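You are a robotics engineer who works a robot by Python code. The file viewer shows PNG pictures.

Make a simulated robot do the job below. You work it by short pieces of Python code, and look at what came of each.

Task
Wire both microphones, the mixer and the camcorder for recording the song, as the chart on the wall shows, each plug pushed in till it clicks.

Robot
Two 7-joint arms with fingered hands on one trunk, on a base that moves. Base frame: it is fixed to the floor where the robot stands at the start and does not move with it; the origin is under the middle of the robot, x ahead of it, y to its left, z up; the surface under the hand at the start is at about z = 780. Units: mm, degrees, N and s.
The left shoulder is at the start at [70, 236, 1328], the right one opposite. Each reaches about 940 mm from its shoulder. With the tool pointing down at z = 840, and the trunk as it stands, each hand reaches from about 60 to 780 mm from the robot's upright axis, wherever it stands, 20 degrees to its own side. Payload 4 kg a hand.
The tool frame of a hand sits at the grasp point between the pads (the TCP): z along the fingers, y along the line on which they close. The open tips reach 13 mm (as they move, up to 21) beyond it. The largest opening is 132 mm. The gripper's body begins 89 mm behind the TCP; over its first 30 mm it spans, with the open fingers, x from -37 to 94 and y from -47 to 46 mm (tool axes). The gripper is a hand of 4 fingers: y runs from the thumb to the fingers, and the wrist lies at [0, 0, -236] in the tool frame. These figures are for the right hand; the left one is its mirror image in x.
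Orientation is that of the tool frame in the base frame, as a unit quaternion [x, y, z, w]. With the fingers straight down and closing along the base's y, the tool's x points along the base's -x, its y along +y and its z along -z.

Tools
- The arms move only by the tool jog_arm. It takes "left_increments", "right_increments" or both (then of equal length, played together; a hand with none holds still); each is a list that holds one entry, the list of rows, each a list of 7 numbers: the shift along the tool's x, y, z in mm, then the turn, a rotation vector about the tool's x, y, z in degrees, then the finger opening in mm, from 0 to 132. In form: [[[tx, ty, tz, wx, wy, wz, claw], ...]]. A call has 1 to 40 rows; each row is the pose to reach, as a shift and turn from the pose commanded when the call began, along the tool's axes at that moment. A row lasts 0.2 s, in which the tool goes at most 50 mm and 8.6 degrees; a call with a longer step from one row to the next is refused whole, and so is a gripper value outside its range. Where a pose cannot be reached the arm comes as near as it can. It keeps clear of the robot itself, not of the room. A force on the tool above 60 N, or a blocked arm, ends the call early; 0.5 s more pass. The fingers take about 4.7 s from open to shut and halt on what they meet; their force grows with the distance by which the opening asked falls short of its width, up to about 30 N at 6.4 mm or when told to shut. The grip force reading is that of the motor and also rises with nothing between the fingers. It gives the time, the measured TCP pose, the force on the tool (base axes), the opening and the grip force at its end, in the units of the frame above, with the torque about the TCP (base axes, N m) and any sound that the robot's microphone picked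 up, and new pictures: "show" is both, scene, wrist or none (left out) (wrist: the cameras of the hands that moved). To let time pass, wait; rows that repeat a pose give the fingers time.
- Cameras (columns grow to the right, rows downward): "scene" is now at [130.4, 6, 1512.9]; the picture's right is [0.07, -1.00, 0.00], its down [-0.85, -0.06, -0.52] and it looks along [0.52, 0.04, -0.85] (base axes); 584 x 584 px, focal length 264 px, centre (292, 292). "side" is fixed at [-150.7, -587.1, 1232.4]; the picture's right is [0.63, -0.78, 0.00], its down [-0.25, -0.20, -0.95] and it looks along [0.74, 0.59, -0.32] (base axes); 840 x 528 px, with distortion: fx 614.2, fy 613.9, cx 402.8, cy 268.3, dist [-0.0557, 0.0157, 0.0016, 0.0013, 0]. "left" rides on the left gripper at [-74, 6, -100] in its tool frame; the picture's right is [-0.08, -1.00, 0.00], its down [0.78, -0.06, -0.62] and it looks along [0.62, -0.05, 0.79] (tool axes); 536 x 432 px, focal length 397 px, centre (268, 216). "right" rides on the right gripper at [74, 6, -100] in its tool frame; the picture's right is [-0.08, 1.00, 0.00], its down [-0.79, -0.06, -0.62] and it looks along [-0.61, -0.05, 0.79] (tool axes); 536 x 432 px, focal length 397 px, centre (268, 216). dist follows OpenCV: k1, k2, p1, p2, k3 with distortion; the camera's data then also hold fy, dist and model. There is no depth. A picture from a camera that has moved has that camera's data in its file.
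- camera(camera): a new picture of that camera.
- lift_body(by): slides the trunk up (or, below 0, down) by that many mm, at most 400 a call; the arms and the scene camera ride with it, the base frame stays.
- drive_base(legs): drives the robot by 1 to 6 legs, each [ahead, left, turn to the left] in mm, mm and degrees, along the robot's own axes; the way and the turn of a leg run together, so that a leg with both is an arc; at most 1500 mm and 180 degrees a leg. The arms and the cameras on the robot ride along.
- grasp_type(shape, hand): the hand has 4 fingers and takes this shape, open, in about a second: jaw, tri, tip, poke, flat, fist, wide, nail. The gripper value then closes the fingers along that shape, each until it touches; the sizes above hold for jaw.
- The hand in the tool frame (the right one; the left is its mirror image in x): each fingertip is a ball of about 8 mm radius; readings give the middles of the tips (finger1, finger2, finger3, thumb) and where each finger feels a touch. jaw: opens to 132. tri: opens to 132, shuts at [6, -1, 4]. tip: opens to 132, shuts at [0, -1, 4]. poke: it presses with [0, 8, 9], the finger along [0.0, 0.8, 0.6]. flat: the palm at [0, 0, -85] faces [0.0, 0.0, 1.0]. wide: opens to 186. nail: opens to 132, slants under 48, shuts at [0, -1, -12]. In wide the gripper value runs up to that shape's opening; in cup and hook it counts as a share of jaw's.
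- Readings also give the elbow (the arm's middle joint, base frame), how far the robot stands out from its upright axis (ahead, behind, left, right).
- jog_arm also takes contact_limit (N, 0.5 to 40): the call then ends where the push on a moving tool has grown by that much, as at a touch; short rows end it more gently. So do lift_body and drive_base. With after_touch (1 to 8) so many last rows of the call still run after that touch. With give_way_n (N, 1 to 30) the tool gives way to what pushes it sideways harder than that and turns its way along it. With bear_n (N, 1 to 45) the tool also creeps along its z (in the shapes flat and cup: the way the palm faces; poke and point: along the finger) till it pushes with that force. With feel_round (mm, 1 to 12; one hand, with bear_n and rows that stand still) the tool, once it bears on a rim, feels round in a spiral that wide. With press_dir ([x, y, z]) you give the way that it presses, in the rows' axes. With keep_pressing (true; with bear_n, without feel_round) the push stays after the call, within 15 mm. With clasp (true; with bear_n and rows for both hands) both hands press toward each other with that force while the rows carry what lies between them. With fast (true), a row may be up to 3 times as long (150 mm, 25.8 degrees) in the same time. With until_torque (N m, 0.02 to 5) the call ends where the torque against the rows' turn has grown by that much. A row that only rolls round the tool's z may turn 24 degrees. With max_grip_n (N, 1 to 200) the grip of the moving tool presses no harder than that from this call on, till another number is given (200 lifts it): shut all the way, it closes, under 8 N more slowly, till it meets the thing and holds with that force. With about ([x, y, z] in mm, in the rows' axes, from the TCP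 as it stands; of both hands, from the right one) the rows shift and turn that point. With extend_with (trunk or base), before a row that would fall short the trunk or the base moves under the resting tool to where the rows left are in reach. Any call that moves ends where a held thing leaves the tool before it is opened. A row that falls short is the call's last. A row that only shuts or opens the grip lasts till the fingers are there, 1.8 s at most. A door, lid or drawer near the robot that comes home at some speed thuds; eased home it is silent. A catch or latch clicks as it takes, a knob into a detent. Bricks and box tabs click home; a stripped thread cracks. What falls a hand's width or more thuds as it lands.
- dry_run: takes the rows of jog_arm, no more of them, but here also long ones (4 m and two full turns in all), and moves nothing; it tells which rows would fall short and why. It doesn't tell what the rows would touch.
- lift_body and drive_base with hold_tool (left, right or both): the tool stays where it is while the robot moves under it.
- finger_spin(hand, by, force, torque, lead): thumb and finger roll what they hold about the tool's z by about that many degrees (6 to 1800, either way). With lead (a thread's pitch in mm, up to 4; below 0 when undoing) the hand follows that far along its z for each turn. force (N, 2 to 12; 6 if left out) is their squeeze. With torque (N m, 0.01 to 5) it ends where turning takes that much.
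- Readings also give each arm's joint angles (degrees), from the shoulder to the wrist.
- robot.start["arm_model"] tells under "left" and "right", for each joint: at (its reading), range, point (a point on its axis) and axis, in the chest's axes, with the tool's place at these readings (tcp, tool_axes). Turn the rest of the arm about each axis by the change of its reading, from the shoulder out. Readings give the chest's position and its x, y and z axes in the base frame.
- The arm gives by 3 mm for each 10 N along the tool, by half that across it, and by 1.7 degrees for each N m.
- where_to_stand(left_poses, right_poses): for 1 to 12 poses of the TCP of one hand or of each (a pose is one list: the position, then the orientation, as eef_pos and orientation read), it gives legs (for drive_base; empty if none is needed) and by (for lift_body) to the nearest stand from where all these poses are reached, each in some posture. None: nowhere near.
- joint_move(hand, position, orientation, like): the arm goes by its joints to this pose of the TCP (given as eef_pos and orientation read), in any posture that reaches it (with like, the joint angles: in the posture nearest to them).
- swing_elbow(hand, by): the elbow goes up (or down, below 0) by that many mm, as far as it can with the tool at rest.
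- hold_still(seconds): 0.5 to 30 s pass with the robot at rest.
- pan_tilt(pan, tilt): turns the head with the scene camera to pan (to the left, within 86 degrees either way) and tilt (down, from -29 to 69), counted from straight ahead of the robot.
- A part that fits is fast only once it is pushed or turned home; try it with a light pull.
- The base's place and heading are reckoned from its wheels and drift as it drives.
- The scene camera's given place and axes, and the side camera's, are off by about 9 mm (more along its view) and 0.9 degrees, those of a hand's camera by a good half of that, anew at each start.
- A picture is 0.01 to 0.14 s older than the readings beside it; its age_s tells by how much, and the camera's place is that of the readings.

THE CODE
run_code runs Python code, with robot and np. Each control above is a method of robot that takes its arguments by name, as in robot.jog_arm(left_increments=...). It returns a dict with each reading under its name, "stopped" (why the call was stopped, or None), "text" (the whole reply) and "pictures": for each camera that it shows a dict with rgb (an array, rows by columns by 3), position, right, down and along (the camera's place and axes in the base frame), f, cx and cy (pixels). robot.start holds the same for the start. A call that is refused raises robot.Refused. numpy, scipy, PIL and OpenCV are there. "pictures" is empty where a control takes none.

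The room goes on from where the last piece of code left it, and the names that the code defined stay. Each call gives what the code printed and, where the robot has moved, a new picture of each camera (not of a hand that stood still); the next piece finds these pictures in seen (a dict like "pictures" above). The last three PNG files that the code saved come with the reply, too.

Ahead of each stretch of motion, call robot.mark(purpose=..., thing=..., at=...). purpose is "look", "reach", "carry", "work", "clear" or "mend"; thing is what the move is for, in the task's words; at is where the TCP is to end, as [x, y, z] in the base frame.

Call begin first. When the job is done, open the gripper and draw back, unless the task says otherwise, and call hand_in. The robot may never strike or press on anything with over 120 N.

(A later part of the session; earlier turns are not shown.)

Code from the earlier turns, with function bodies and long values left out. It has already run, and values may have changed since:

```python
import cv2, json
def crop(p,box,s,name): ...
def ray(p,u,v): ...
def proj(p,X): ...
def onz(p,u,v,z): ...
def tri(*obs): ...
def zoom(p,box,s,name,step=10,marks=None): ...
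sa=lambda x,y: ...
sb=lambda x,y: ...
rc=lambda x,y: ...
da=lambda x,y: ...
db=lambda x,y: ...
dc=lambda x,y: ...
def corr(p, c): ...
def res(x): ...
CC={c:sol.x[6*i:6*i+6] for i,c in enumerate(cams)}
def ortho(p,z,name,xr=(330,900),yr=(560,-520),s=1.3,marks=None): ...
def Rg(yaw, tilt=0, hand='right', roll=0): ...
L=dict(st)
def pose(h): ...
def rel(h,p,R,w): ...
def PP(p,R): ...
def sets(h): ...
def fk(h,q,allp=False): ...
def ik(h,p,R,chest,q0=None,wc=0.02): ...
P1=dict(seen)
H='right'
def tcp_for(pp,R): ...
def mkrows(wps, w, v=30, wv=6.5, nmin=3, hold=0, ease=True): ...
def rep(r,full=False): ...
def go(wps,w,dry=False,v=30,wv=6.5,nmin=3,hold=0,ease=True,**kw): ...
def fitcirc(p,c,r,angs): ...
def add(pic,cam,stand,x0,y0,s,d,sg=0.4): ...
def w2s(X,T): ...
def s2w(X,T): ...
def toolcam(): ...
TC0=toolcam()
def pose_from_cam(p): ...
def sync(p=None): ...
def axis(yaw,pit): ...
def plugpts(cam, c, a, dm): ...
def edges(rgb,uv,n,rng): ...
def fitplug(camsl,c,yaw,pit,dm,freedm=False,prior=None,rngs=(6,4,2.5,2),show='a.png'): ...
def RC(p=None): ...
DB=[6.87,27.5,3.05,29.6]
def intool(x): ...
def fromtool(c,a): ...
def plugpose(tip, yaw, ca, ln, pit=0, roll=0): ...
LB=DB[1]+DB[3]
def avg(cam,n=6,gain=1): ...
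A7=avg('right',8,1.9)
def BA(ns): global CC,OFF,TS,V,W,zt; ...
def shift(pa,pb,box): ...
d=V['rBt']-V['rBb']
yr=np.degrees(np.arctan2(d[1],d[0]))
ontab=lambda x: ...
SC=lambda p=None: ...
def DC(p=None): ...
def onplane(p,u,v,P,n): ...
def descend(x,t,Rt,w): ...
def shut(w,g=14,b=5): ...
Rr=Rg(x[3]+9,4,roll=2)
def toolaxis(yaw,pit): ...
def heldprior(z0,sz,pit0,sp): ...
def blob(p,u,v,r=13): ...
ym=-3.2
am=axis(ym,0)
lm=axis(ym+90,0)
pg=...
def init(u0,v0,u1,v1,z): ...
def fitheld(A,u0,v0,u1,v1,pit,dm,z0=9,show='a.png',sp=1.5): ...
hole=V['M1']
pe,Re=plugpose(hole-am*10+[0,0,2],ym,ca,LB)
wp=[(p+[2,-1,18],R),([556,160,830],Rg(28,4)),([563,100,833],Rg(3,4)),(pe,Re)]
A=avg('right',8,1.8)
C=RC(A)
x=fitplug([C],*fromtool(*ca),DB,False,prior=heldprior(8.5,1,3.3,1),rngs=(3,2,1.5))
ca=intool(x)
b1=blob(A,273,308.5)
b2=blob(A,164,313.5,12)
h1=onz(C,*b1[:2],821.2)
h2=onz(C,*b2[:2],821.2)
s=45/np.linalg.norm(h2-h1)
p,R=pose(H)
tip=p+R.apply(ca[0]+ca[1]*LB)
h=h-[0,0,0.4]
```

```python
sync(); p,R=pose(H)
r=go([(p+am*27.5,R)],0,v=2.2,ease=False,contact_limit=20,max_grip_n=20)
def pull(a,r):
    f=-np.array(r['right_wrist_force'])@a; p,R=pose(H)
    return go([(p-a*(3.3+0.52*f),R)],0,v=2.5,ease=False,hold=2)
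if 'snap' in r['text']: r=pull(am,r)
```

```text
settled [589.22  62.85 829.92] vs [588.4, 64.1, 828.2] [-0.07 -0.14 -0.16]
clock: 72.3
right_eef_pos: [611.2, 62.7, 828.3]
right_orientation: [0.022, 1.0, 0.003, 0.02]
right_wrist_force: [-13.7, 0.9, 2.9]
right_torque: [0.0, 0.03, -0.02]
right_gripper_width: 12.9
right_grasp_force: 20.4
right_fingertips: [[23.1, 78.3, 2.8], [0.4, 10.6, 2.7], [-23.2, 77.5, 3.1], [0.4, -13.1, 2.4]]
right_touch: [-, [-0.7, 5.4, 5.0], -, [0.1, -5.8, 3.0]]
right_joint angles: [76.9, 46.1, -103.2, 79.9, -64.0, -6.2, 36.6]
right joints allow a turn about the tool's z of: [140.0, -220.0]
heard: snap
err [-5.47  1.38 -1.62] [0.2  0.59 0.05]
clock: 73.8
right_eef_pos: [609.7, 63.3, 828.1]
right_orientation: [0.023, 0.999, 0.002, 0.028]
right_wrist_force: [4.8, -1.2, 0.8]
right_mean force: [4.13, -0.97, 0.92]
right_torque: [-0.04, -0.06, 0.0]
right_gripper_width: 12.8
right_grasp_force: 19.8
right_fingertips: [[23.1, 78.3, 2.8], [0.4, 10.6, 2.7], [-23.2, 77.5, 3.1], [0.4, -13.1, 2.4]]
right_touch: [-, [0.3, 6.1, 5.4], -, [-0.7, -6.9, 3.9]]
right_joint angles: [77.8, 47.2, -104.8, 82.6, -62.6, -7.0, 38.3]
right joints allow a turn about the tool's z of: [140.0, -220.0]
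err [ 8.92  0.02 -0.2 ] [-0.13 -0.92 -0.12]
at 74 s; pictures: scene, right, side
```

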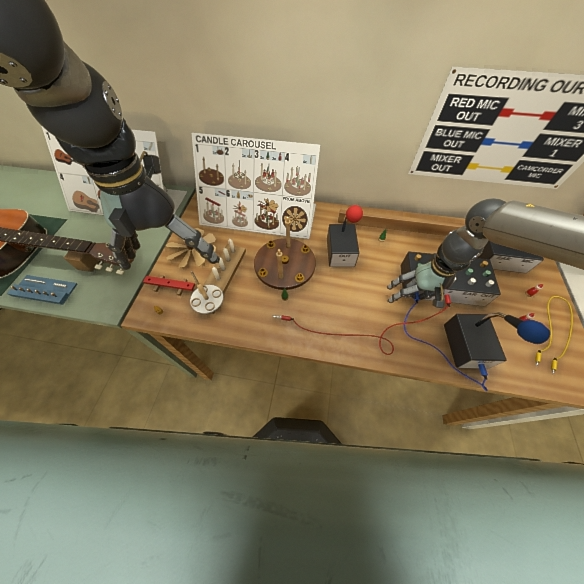

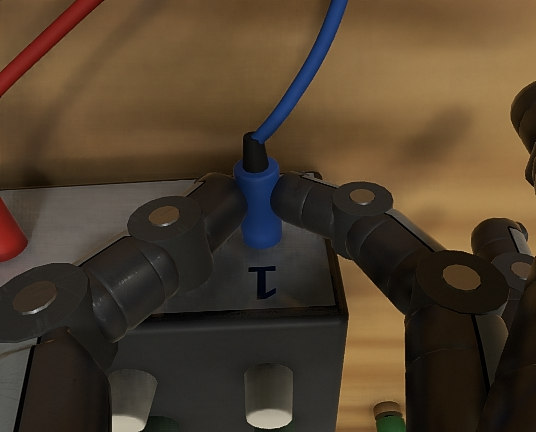

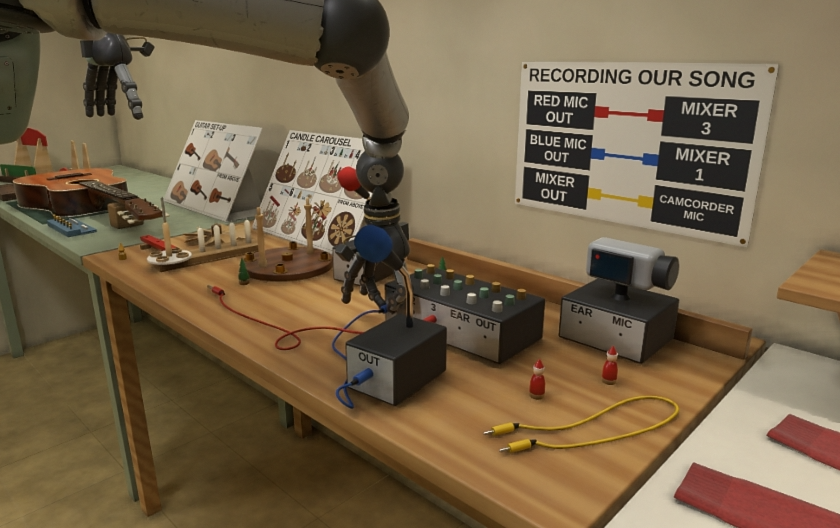

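```python
P19=dict(seen); sync(); p,R=pose(H)
T=corr(TC0,CC['right']); print('thumb knuckles',onplane(T,15,303,[14,0,0],np.array([1,0,0.])),onplane(T,141,216,[13,0,0],np.array([1,0,0.])),V['tree'])
def release(thing):
    p,R=pose(H)
    robot.mark(purpose='clear',thing=thing,at=list(map(float,p+R.apply([0,0,-22]))))
    r=robot.jog_arm(right_increments=[[[-1.2,0,0,0,0,0,22]]]); L.update(r); print(r['right_gripper_width'],r['stopped'],r.get('heard'),r.get('right_touch')); assert r['right_gripper_width']>18
release('blue plug in mixer 1')
d=V['rAt']-V['rAb']; yr=np.degrees(np.arctan2(d[1],d[0]))-0.8
pg=V['rAb']+axis(yr,0)*19; pg[2]=787; Rr=Rg(yr,15,roll=1.5)
robot.mark(purpose='reach',thing='red cable, second plug',at=list(map(float,tcp_for(pg,Rr))))
wp=[(p+[-3,0,22],R),([585,130,872],Rg(15,6)),(tcp_for(pg+[-8,-50,62],Rr),Rr),(tcp_for(pg+[0,0,18],Rr),Rr)]
r=go(wp,22,v=28)
```

```text
settled [609.98  63.01 828.81] vs [609.7, 63.3, 828.1] [ 0.04  0.1  -0.02]
thumb knuckles [ 14.   -44.49 -45.27] [ 13.   -27.02 -18.2 ] [600.75 457.28 838.56]
15.5 None None [None, [0.3, 5.6, 5.7], None, [0.1, -7.6, 4.3]]
Traceback (most recent call last):
  File "code47", line 8, in <module>
    release('blue plug in mixer 1')
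    ~~~~~~~^^^^^^^^^^^^^^^^^^^^^^^^
  File "code47", line 7, in release
    r=robot.jog_arm(right_increments=[[[-1.2,0,0,0,0,0,22]]]); L.update(r); print(r['right_gripper_width'],r['stopped'],r.get('heard'),r.get('right_touch')); assert r['right_gripper_width']>18
                                                                                                                                                                     ^^^^^^^^^^^^^^^^^^^^^^^^^^^
AssertionError
at 74 s; pictures: scene, side
```

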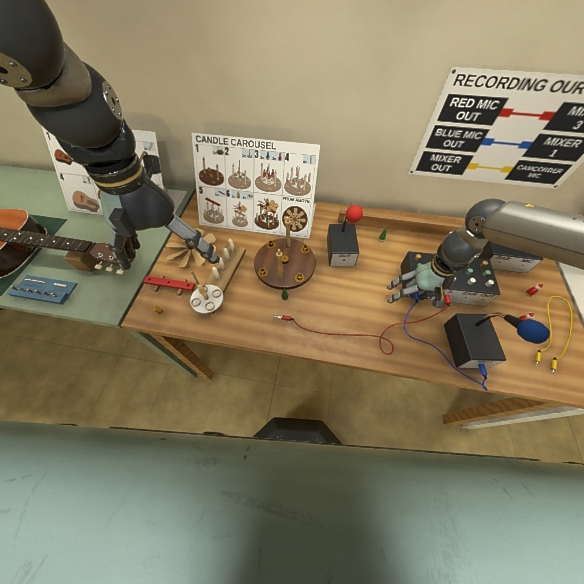

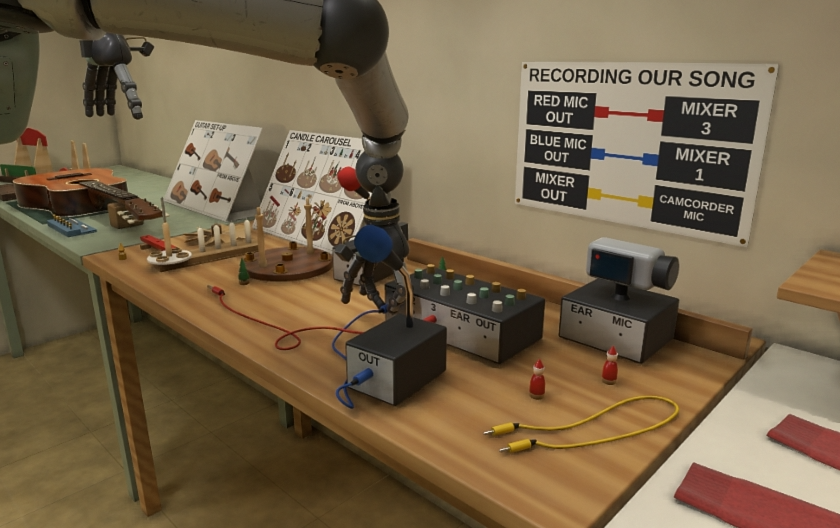

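```python
r=robot.jog_arm(right_increments=[[[0,0,0,0,0,0,22]]]); rep(r)
zoom(avg('right',2,1.6),(130,100,400,330),3,'a.png')
```

```text
clock: 75.4
right_eef_pos: [607.0, 63.2, 828.5]
right_orientation: [0.022, 0.999, 0.003, 0.025]
right_wrist_force: [0.1, -0.2, 0.3]
right_mean force: [0.02, -0.03, -0.1]
right_torque: [-0.02, 0.0, 0.05]
right_gripper_width: 20.9
right_grasp_force: 0.0
right_fingertips: [[23.3, 95.8, -6.7], [-0.5, 18.4, 5.0], [-23.0, 96.1, -7.7], [0.1, -19.9, 4.3]]
right_joint angles: [77.7, 47.0, -104.8, 82.3, -62.7, -6.8, 38.1]
right joints allow a turn about the tool's z of: [140.0, -220.0]
at 75 s; pictures: scene, right, side, a.png
```

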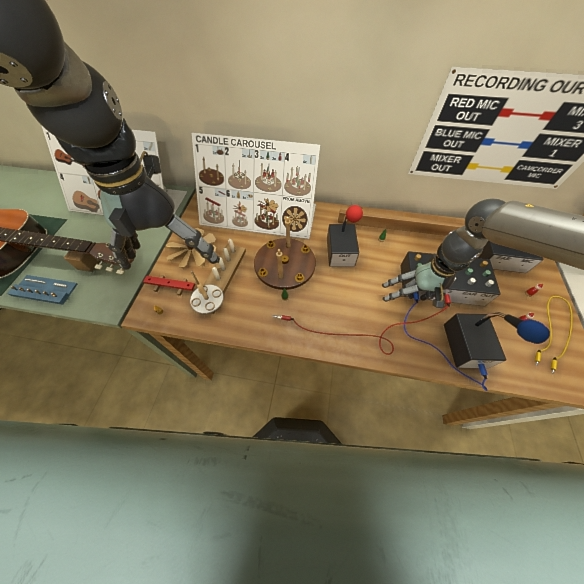

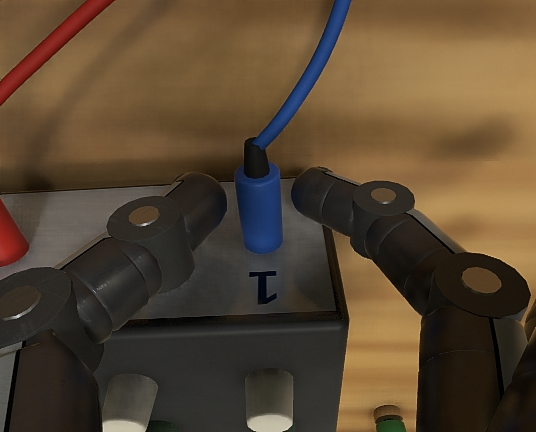

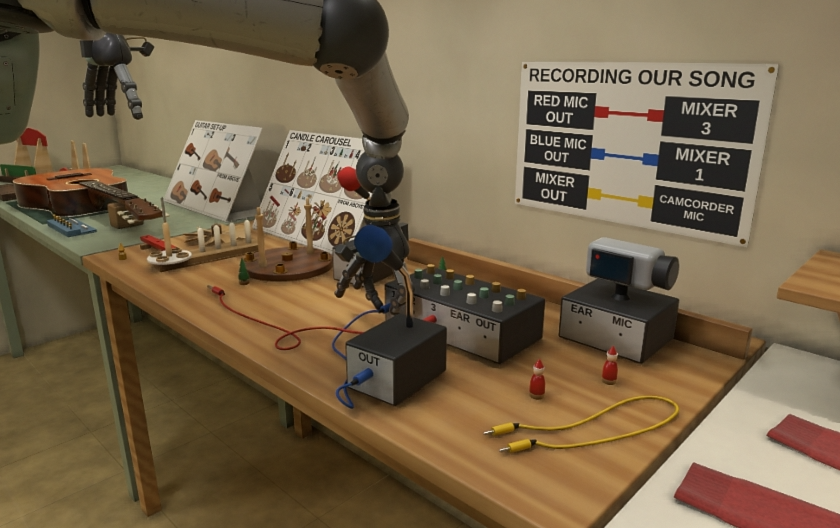

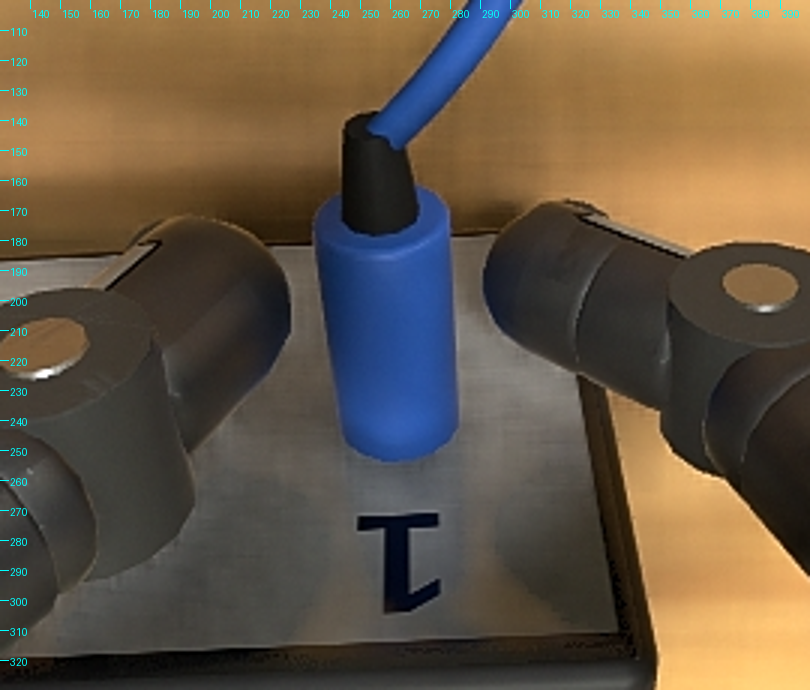

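```python
sync(); p,R=pose(H)
def release(thing,w=22):
    p,R=pose(H)
    robot.mark(purpose='clear',thing=thing,at=list(map(float,p+R.apply([0,0,-22]))))
    r=robot.jog_arm(right_increments=[[[-2,0,0,0,0,0,0],[-2,0,0,0,0,0,w]]]); L.update(r); print(r['right_gripper_width'],r['stopped'],r.get('heard'),r.get('right_touch')); assert r['right_gripper_width']>w-4
d=V['rAt']-V['rAb']; yr=np.degrees(np.arctan2(d[1],d[0]))-0.8
pg=V['rAb']+axis(yr,0)*19; pg[2]=787; Rr=Rg(yr,15,roll=1.5)
robot.mark(purpose='reach',thing='red cable, second plug',at=list(map(float,tcp_for(pg,Rr))))
wp=[(p+[-3,0,22],R),([585,130,872],Rg(15,6)),(tcp_for(pg+[-8,-50,62],Rr),Rr),(tcp_for(pg+[0,0,18],Rr),Rr)]
r=go(wp,22,v=28)
```

```text
settled [607.87  61.17 828.65] vs [607.0, 63.2, 828.5] [-0.1  -0.05 -0.07]
clock: 80.6
right_eef_pos: [530.0, 444.2, 812.2]
right_orientation: [-0.645, 0.754, 0.075, 0.104]
right_wrist_force: [0.9, -0.2, -0.4]
right_torque: [-0.01, 0.01, -0.05]
right_gripper_width: 22.4
right_grasp_force: 0.1
right_fingertips: [[22.7, 102.0, -11.7], [0.0, 18.9, 4.9], [-23.2, 100.4, -10.8], [0.1, -19.9, 4.3]]
right_joint angles: [75.2, 12.4, -108.8, 87.7, -52.2, -13.2, -9.2]
right joints allow a turn about the tool's z of: [210.0, -180.0]
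err [ 1.79  1.54 -1.5 ] [-0.27  0.34 -0.64]
at 81 s; pictures: scene, right, side
```

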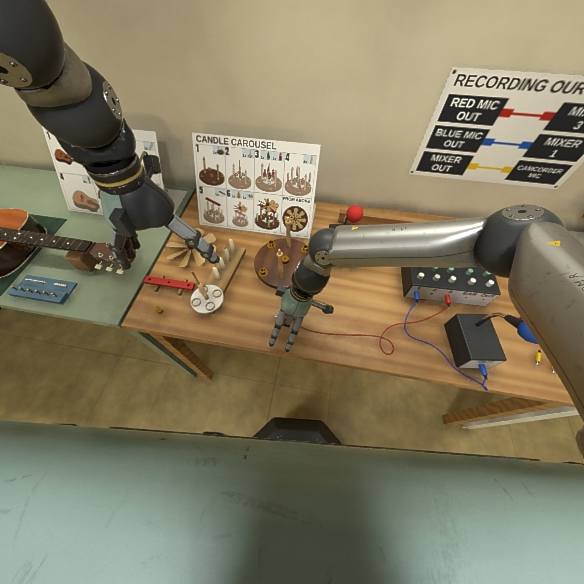

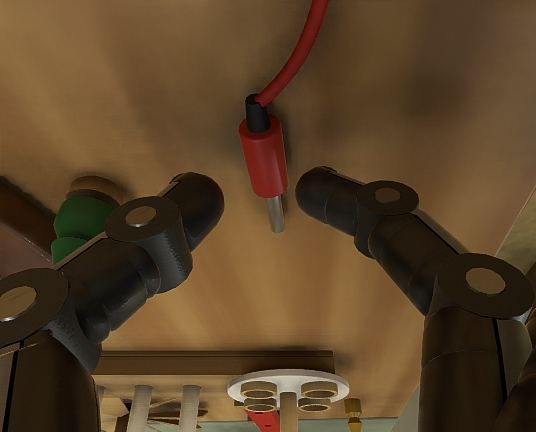

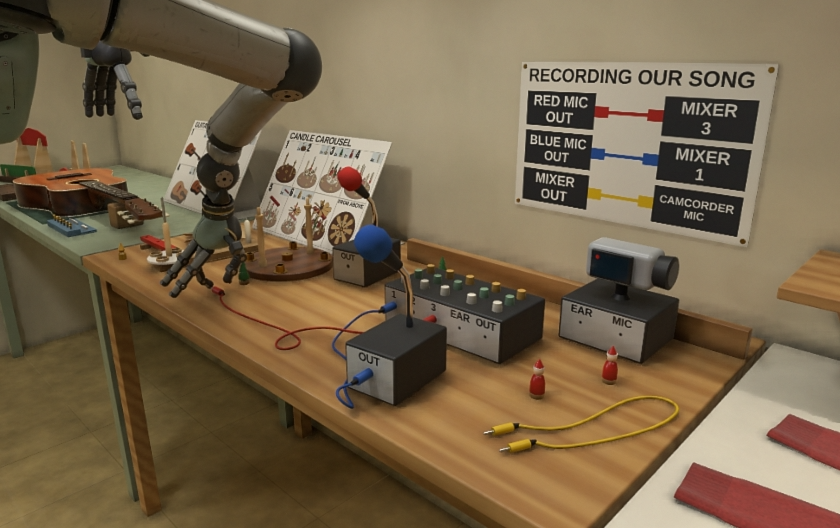

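```python
P20=dict(seen); sync()
c,y0=init(260,128,279,229,787.1)
x=fitplug([RC()],c,y0,0,DB,False,prior=ontab,rngs=(4,3,2,2)); intool(x)
assert np.linalg.norm(x[:3]-c)<3
Rr=Rg(x[3],13,roll=0)
r=descend(x,10,Rr,23)
if r['stopped'] and r['right_eef_pos'][2]<799: r=shut(23)
```

```text
settled [528.99 445.5  813.09] vs [530.0, 444.2, 812.2] [-0.08 -0.04  0.15]
fit [526.4  436.52 787.26  84.1    0.05   6.87  27.5    3.05  29.6 ] median res px 0.10882976255867023
tool: rear [15.47  1.73 22.62] at x=0 [ 0.    2.58 26.62] t 16.0 yaw 3.11 pitch 14.47 tip [-39.74   4.74  36.89]
clock: 82.8
right_eef_pos: [529.9, 443.2, 795.5]
right_orientation: [-0.667, 0.736, 0.074, 0.088]
right_wrist_force: [0.2, 0.5, 0.2]
right_torque: [0.01, 0.03, 0.01]
right_gripper_width: 23.6
right_grasp_force: 0.2
right_fingertips: [[22.7, 102.0, -11.7], [0.0, 18.9, 4.9], [-23.2, 100.4, -10.8], [0.3, -21.0, 3.0]]
right_joint angles: [74.3, 10.5, -110.1, 83.4, -52.0, -10.5, -13.6]
right joints allow a turn about the tool's z of: [210.0, -180.0]
stopped in row 8 (right hand): the force on the tool changed by as much as was asked; the commanded pose now lies on the row's line, as far along as the tool got
err [ 2.38 -1.23  4.47] [ 0.15 -0.5   0.21]
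clock: 84.9
right_eef_pos: [528.7, 442.5, 794.8]
right_orientation: [-0.667, 0.736, 0.074, 0.089]
right_wrist_force: [0.3, -0.4, 3.7]
right_mean force: [1.25, -0.24, 4.01]
right_torque: [0.03, -0.01, 0.0]
right_gripper_width: 9.3
right_grasp_force: 13.6
right_fingertips: [[23.5, 88.8, -2.1], [-0.1, 11.0, 4.3], [-22.7, 88.0, -1.2], [-0.2, -13.8, 3.0]]
right_touch: [-, [-0.5, 5.6, 6.0], -, [1.3, -8.0, 5.8]]
right_joint angles: [74.2, 10.4, -110.1, 83.3, -51.9, -10.7, -13.7]
right joints allow a turn about the tool's z of: [220.0, -180.0]
at 85 s; pictures: scene, right, side, a.png
```

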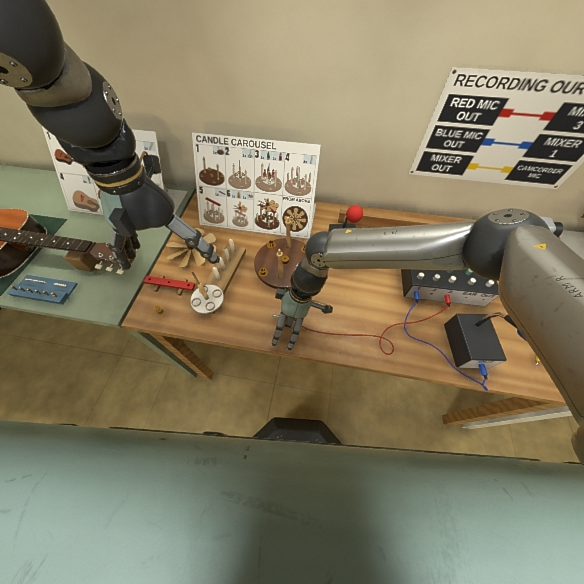

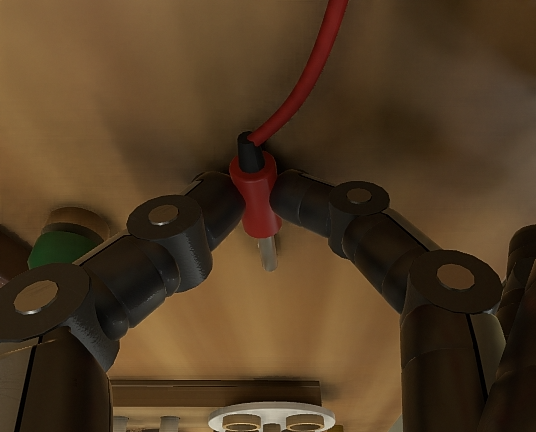

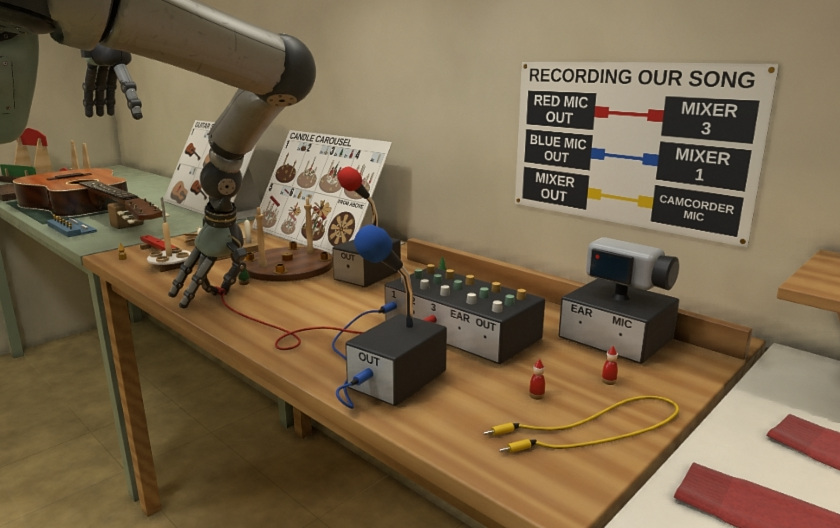

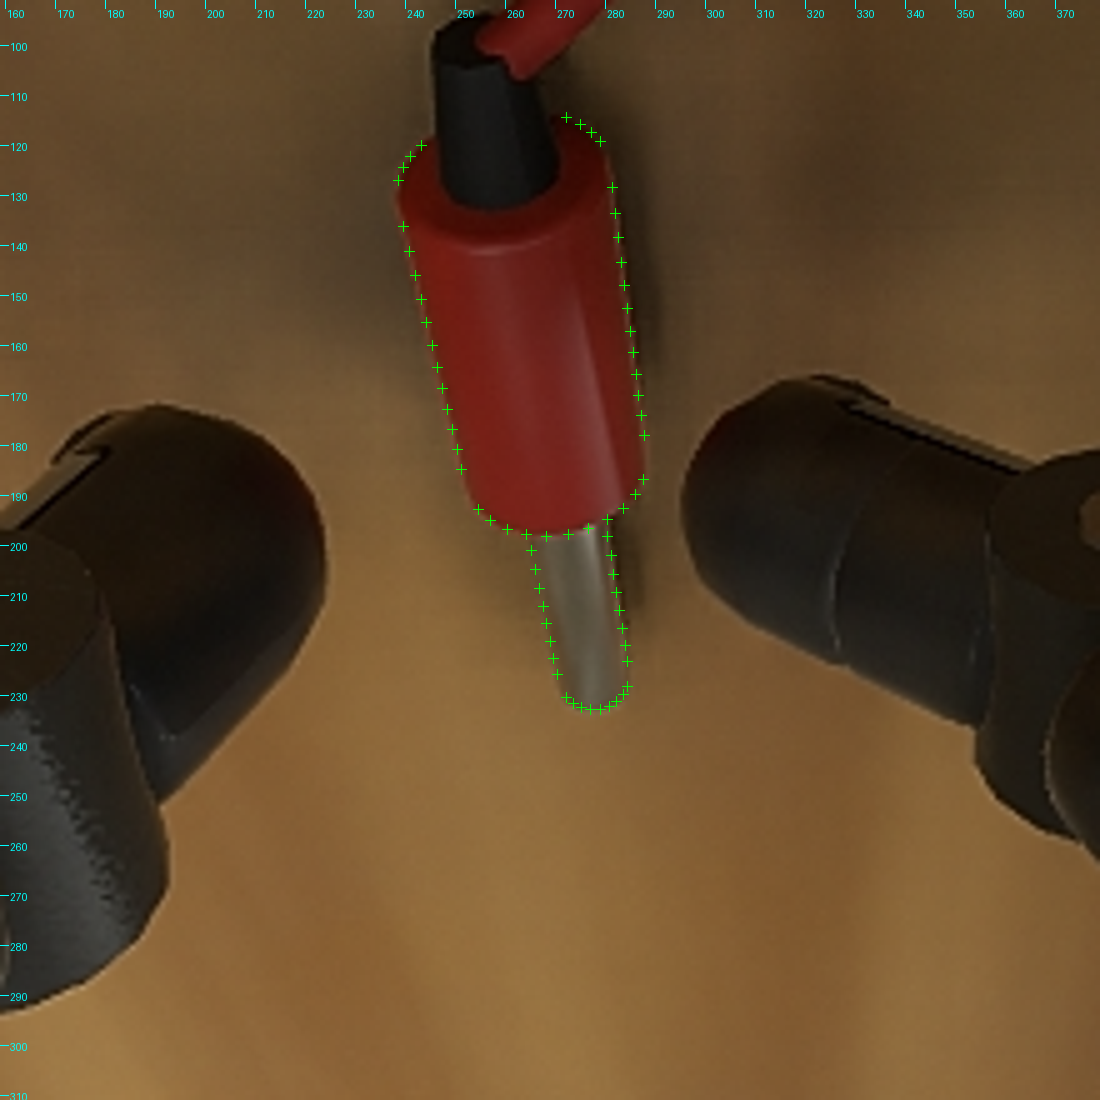

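```python
P21=dict(seen); sync()
x,ca=fitheld(avg('right',5,1.5),253,165,270,269,13,DB,show=None)
assert abs(ca[0][0]-10)<4 and abs(ca[0][2]-7.5)<3
e1=onz(RC(P1['right']),1283/4,30+493/4,851.4); e2=onz(RC(P1['right']),974/4,30+529/4,851.4); d=e1-e2; yo=np.degrees(np.arctan2(-d[0],d[1])); print(yo,np.linalg.norm(d),e1,e2)
ao=axis(yo,0); hole=V['redOUT']; pe,Re=plugpose(hole-ao*11+[0,0,2],yo,ca,LB)
robot.mark(purpose='carry',thing='red plug to the red mic OUT',at=list(map(float,pe)))
p,R=pose(H)
wp=[(p+[-1,-5,18],R),([524,390,835],Rg(78,13)),([565,295,846],Rg(40,13)),([635,272,836],Rg(6,13)),(pe,Re)]
r=go(wp,0,v=22)
```

```text
settled [530.18 444.22 796.49] vs [528.7, 442.5, 794.8] [ 0.13  0.03 -0.1 ]
fit [529.95 435.63 787.02  85.67   0.84   6.87  27.5    3.05  29.6 ] median res px 0.10637432277108494
tool: rear [10.52 -0.54  7.23] at x=0 [ 0.   -0.27  9.57] t 10.79 yaw 1.5 pitch 12.55 tip [-45.19   0.92  19.64]
3.6854695620540894 82.8111284511325 [733.11 317.27 851.4 ] [738.44 234.63 851.4 ]
clock: 89.6
right_eef_pos: [674.8, 273.2, 830.3]
right_orientation: [-0.021, 0.994, 0.0, 0.106]
right_wrist_force: [1.1, 0.2, -0.7]
right_torque: [0.02, 0.01, -0.02]
right_gripper_width: 8.6
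right_grasp_force: 6.7
right_fingertips: [[23.0, 77.8, 3.9], [0.3, 10.7, 5.6], [-22.7, 88.0, -1.2], [-0.2, -13.8, 3.0]]
right_touch: [-, [0.4, 5.6, 6.9], -, [0.5, -7.2, 5.9]]
right_joint angles: [74.3, 21.6, -98.8, 72.3, -63.0, -18.9, 46.4]
right joints allow a turn about the tool's z of: [310.0, -240.0]
err [-0.82  0.55 -2.24] [-0.27  0.38  0.17]
at 90 s; pictures: scene, right, side
```

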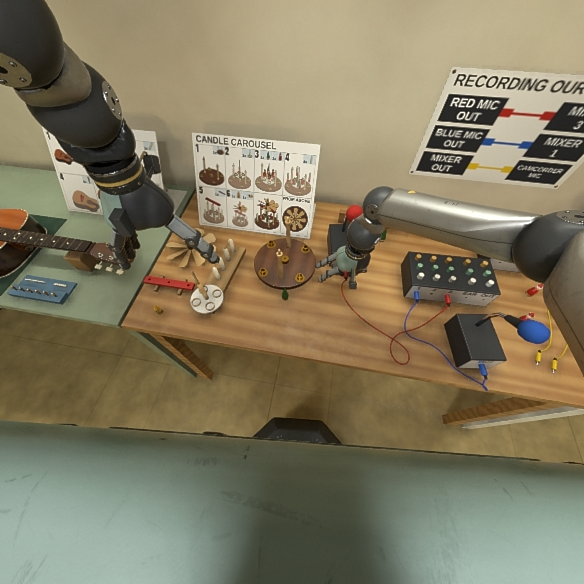

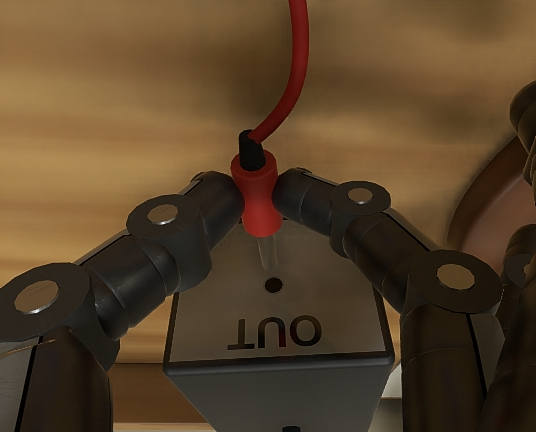

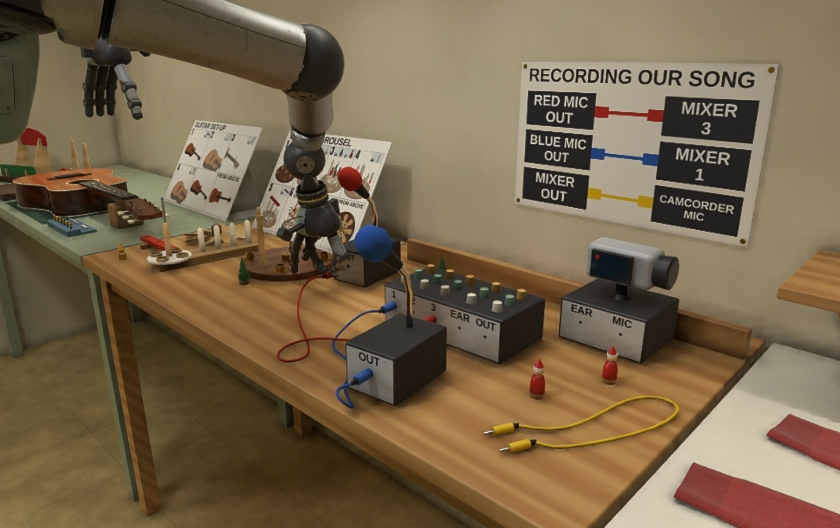

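```python
P22=dict(seen); sync()
A=avg('right',8,1.9); C=RC(A)
x=fitplug([C],*fromtool(*ca),DB,False,prior=heldprior(10,1,12.5,1),rngs=(3,2,1.5)); ca=intool(x)
b1=blob(A,273.5,285); print(b1)
def corner(A,u,v):
    g=cv2.cvtColor(A['rgb'],cv2.COLOR_RGB2GRAY); return cv2.cornerSubPix(g,np.array([[[u-.5,v-.5]]],np.float32),(3,3),(-1,-1),(3,30,0.01))[0,0]+.5
k1=corner(A,385.5,351); k2=corner(A,170.5,362); print(k1,k2)
j1=corner(A7,379.6,353); j2=corner(A7,168.8,361.4)
e=onz(C,*k1,851.4)-onz(C,*k2,851.4); e7=onz(RC(A7),*j1,851.4)-onz(RC(A7),*j2,851.4); print(np.linalg.norm(e),np.linalg.norm(e7),np.degrees(np.arctan2(-e[0],e[1])))
h1=onz(C,*b1[:2],821.2)
p,R=pose(H); tip=p+R.apply(ca[0]+ca[1]*LB); print(h1,tip,(h1-tip)@ao,(h1-tip)@axis(yo+90,0))
```

```text
settled [675.46 272.13 830.26] vs [674.8, 273.2, 830.3] [ 0.01 -0.2  -0.07]
fit [667.18 271.43 819.99   3.16   0.03   6.87  27.5    3.05  29.6 ] median res px 0.097584318199881
tool: rear [10.31 -0.32  8.25] at x=0 [ 0.   -0.17 10.51] t 10.56 yaw 0.85 pitch 12.34 tip [-45.46   0.51  20.45]
(np.float64(273.6076857102521), np.float64(285.22496899367735), np.float64(17.618492522765717))
[385.77 350.93] [168.91 362.  ]
84.4669344364969 83.09756451135273 4.322607668902185
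[736.93 275.79 821.2 ] [724.19 274.57 820.02] 12.793857255233346 0.40097777729480644
at 90 s; pictures: a.png
```

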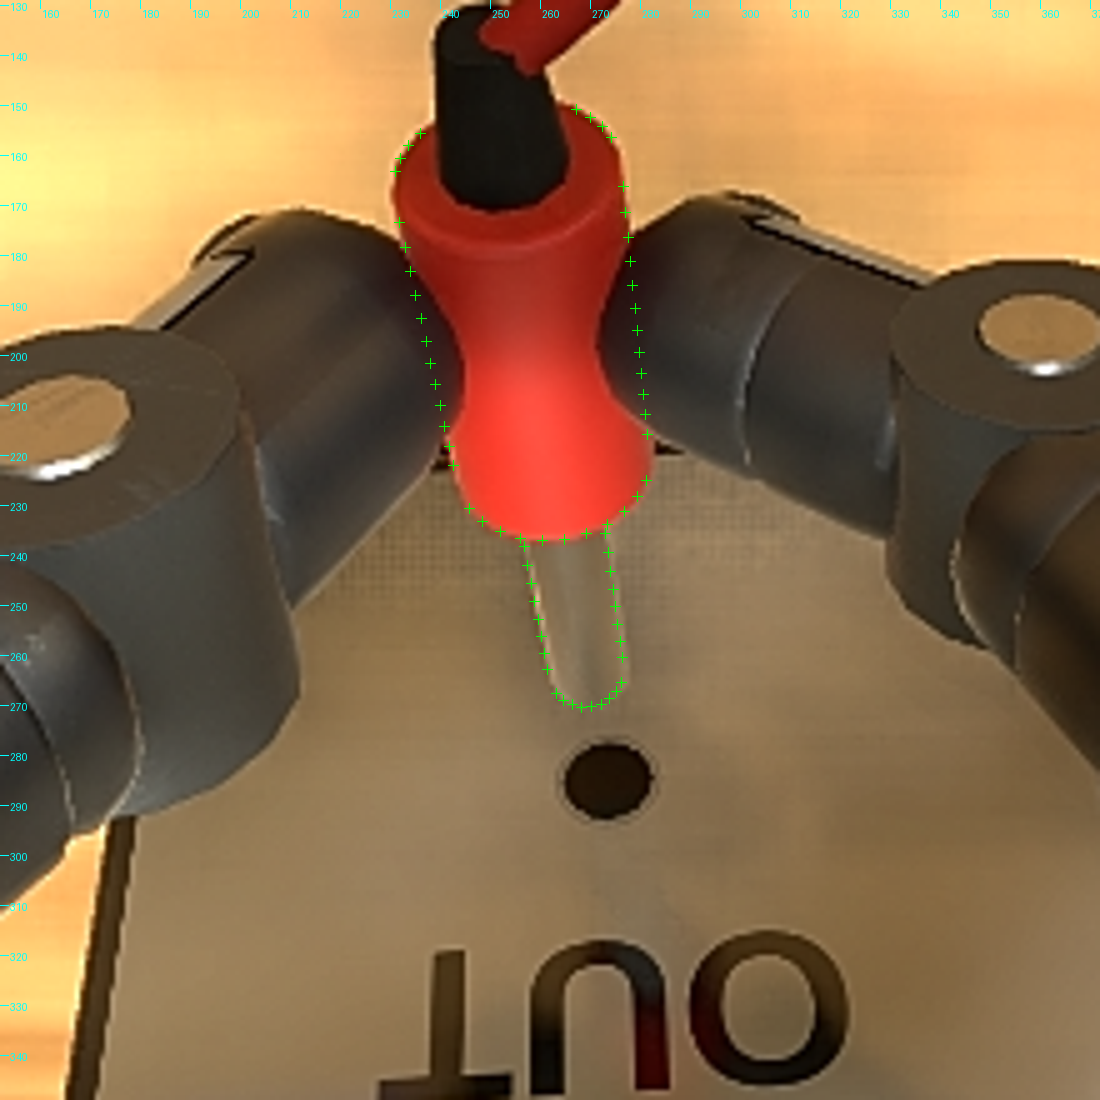

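```python
h=onz(C,*b1[:2],821.5); yo=3.9; ao=axis(yo,0)
robot.mark(purpose='work',thing='push the red plug into the red mic OUT',at=list(map(float,p+h-tip+ao*30)))
r=go([plugpose(h+ao*t,yo,ca,LB) for t in(-6,10)],0,v=3,ease=False,contact_limit=3)
```

```text
clock: 91.5
right_eef_pos: [697.0, 273.2, 829.5]
right_orientation: [-0.029, 0.994, 0.004, 0.104]
right_wrist_force: [-1.4, -0.8, 0.3]
right_torque: [0.01, -0.01, 0.02]
right_gripper_width: 8.6
right_grasp_force: 6.5
right_fingertips: [[23.0, 77.8, 3.9], [0.3, 10.7, 5.6], [-22.7, 88.0, -1.2], [-0.2, -13.8, 3.0]]
right_touch: [-, [0.4, 6.0, 7.0], -, [1.3, -6.5, 5.3]]
right_joint angles: [74.7, 19.0, -98.8, 65.6, -62.3, -15.8, 41.9]
right joints allow a turn about the tool's z of: [310.0, -240.0]
err [-0.7  -0.16 -2.27] [0.09 0.39 0.29]
at 91 s; pictures: scene, right, side
```

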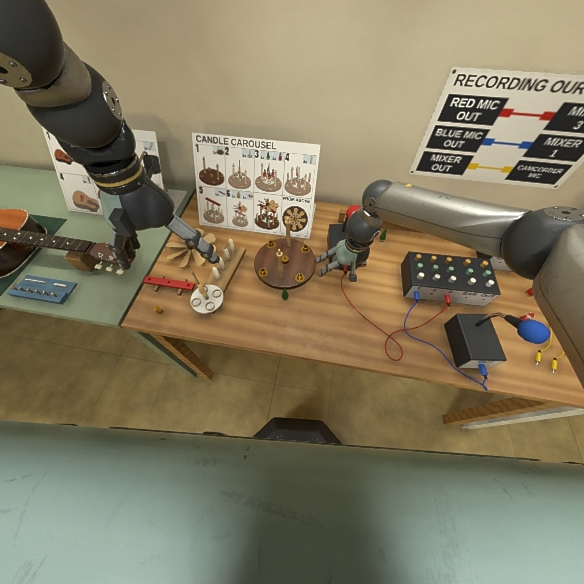

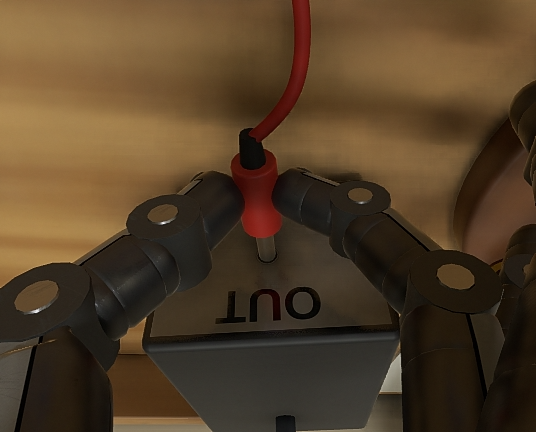

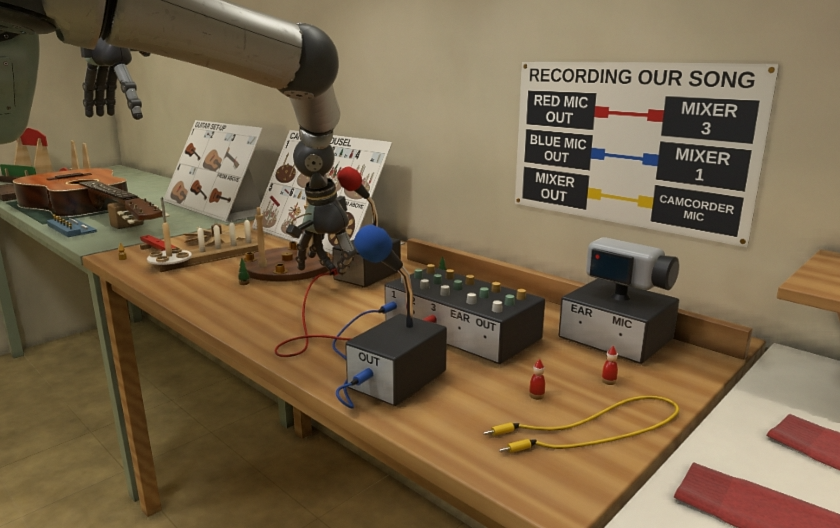

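```python
sync(); p,R=pose(H); zoom(avg('right',5,1.9),(210,200,320,300),8,'a.png')
r=go([(p+ao*27.5+[0,0,0.4],R)],0,v=2.2,ease=False,contact_limit=20,max_grip_n=20)
if 'snap' in r['text']: r=pull(ao,r)
```

```text
settled [696.96 273.75 831.18] vs [697.0, 273.2, 829.5] [-0.04 -0.15 -0.12]
clock: 94.3
right_eef_pos: [718.8, 275.5, 829.8]
right_orientation: [-0.031, 0.994, 0.003, 0.1]
right_wrist_force: [-14.5, -0.7, 3.6]
right_torque: [-0.04, 0.08, -0.01]
right_gripper_width: 8.9
right_grasp_force: 20.4
right_fingertips: [[23.0, 77.8, 3.9], [-0.2, 10.1, 4.4], [-22.7, 88.0, -1.2], [-0.3, -13.0, 2.4]]
right_touch: [-, [-0.6, 6.2, 6.2], -, [1.8, -6.9, 5.9]]
right_joint angles: [75.0, 15.0, -99.1, 56.4, -61.9, -12.2, 37.4]
right joints allow a turn about the tool's z of: [300.0, -240.0]
heard: snap
err [-5.6  -0.12 -1.78] [-0.11  0.6   0.34]
clock: 96.1
right_eef_pos: [716.1, 274.9, 830.6]
right_orientation: [-0.028, 0.994, 0.004, 0.106]
right_wrist_force: [4.0, 1.2, 2.3]
right_mean force: [3.83, 0.89, 0.75]
right_torque: [0.02, -0.05, 0.02]
right_gripper_width: 8.3
right_grasp_force: 20.2
right_fingertips: [[22.8, 76.3, 3.4], [-0.2, 10.1, 4.4], [-22.7, 88.0, -1.2], [-0.3, -13.0, 2.4]]
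right_touch: [-, [0.0, 5.7, 5.9], -, [1.9, -7.3, 6.0]]
right_joint angles: [74.9, 16.6, -98.7, 59.7, -61.6, -13.9, 38.9]
right joints allow a turn about the tool's z of: [300.0, -240.0]
err [8.12 0.14 0.8 ] [ 0.17 -0.68 -0.33]
at 96 s; pictures: scene, right, side, a.png
```

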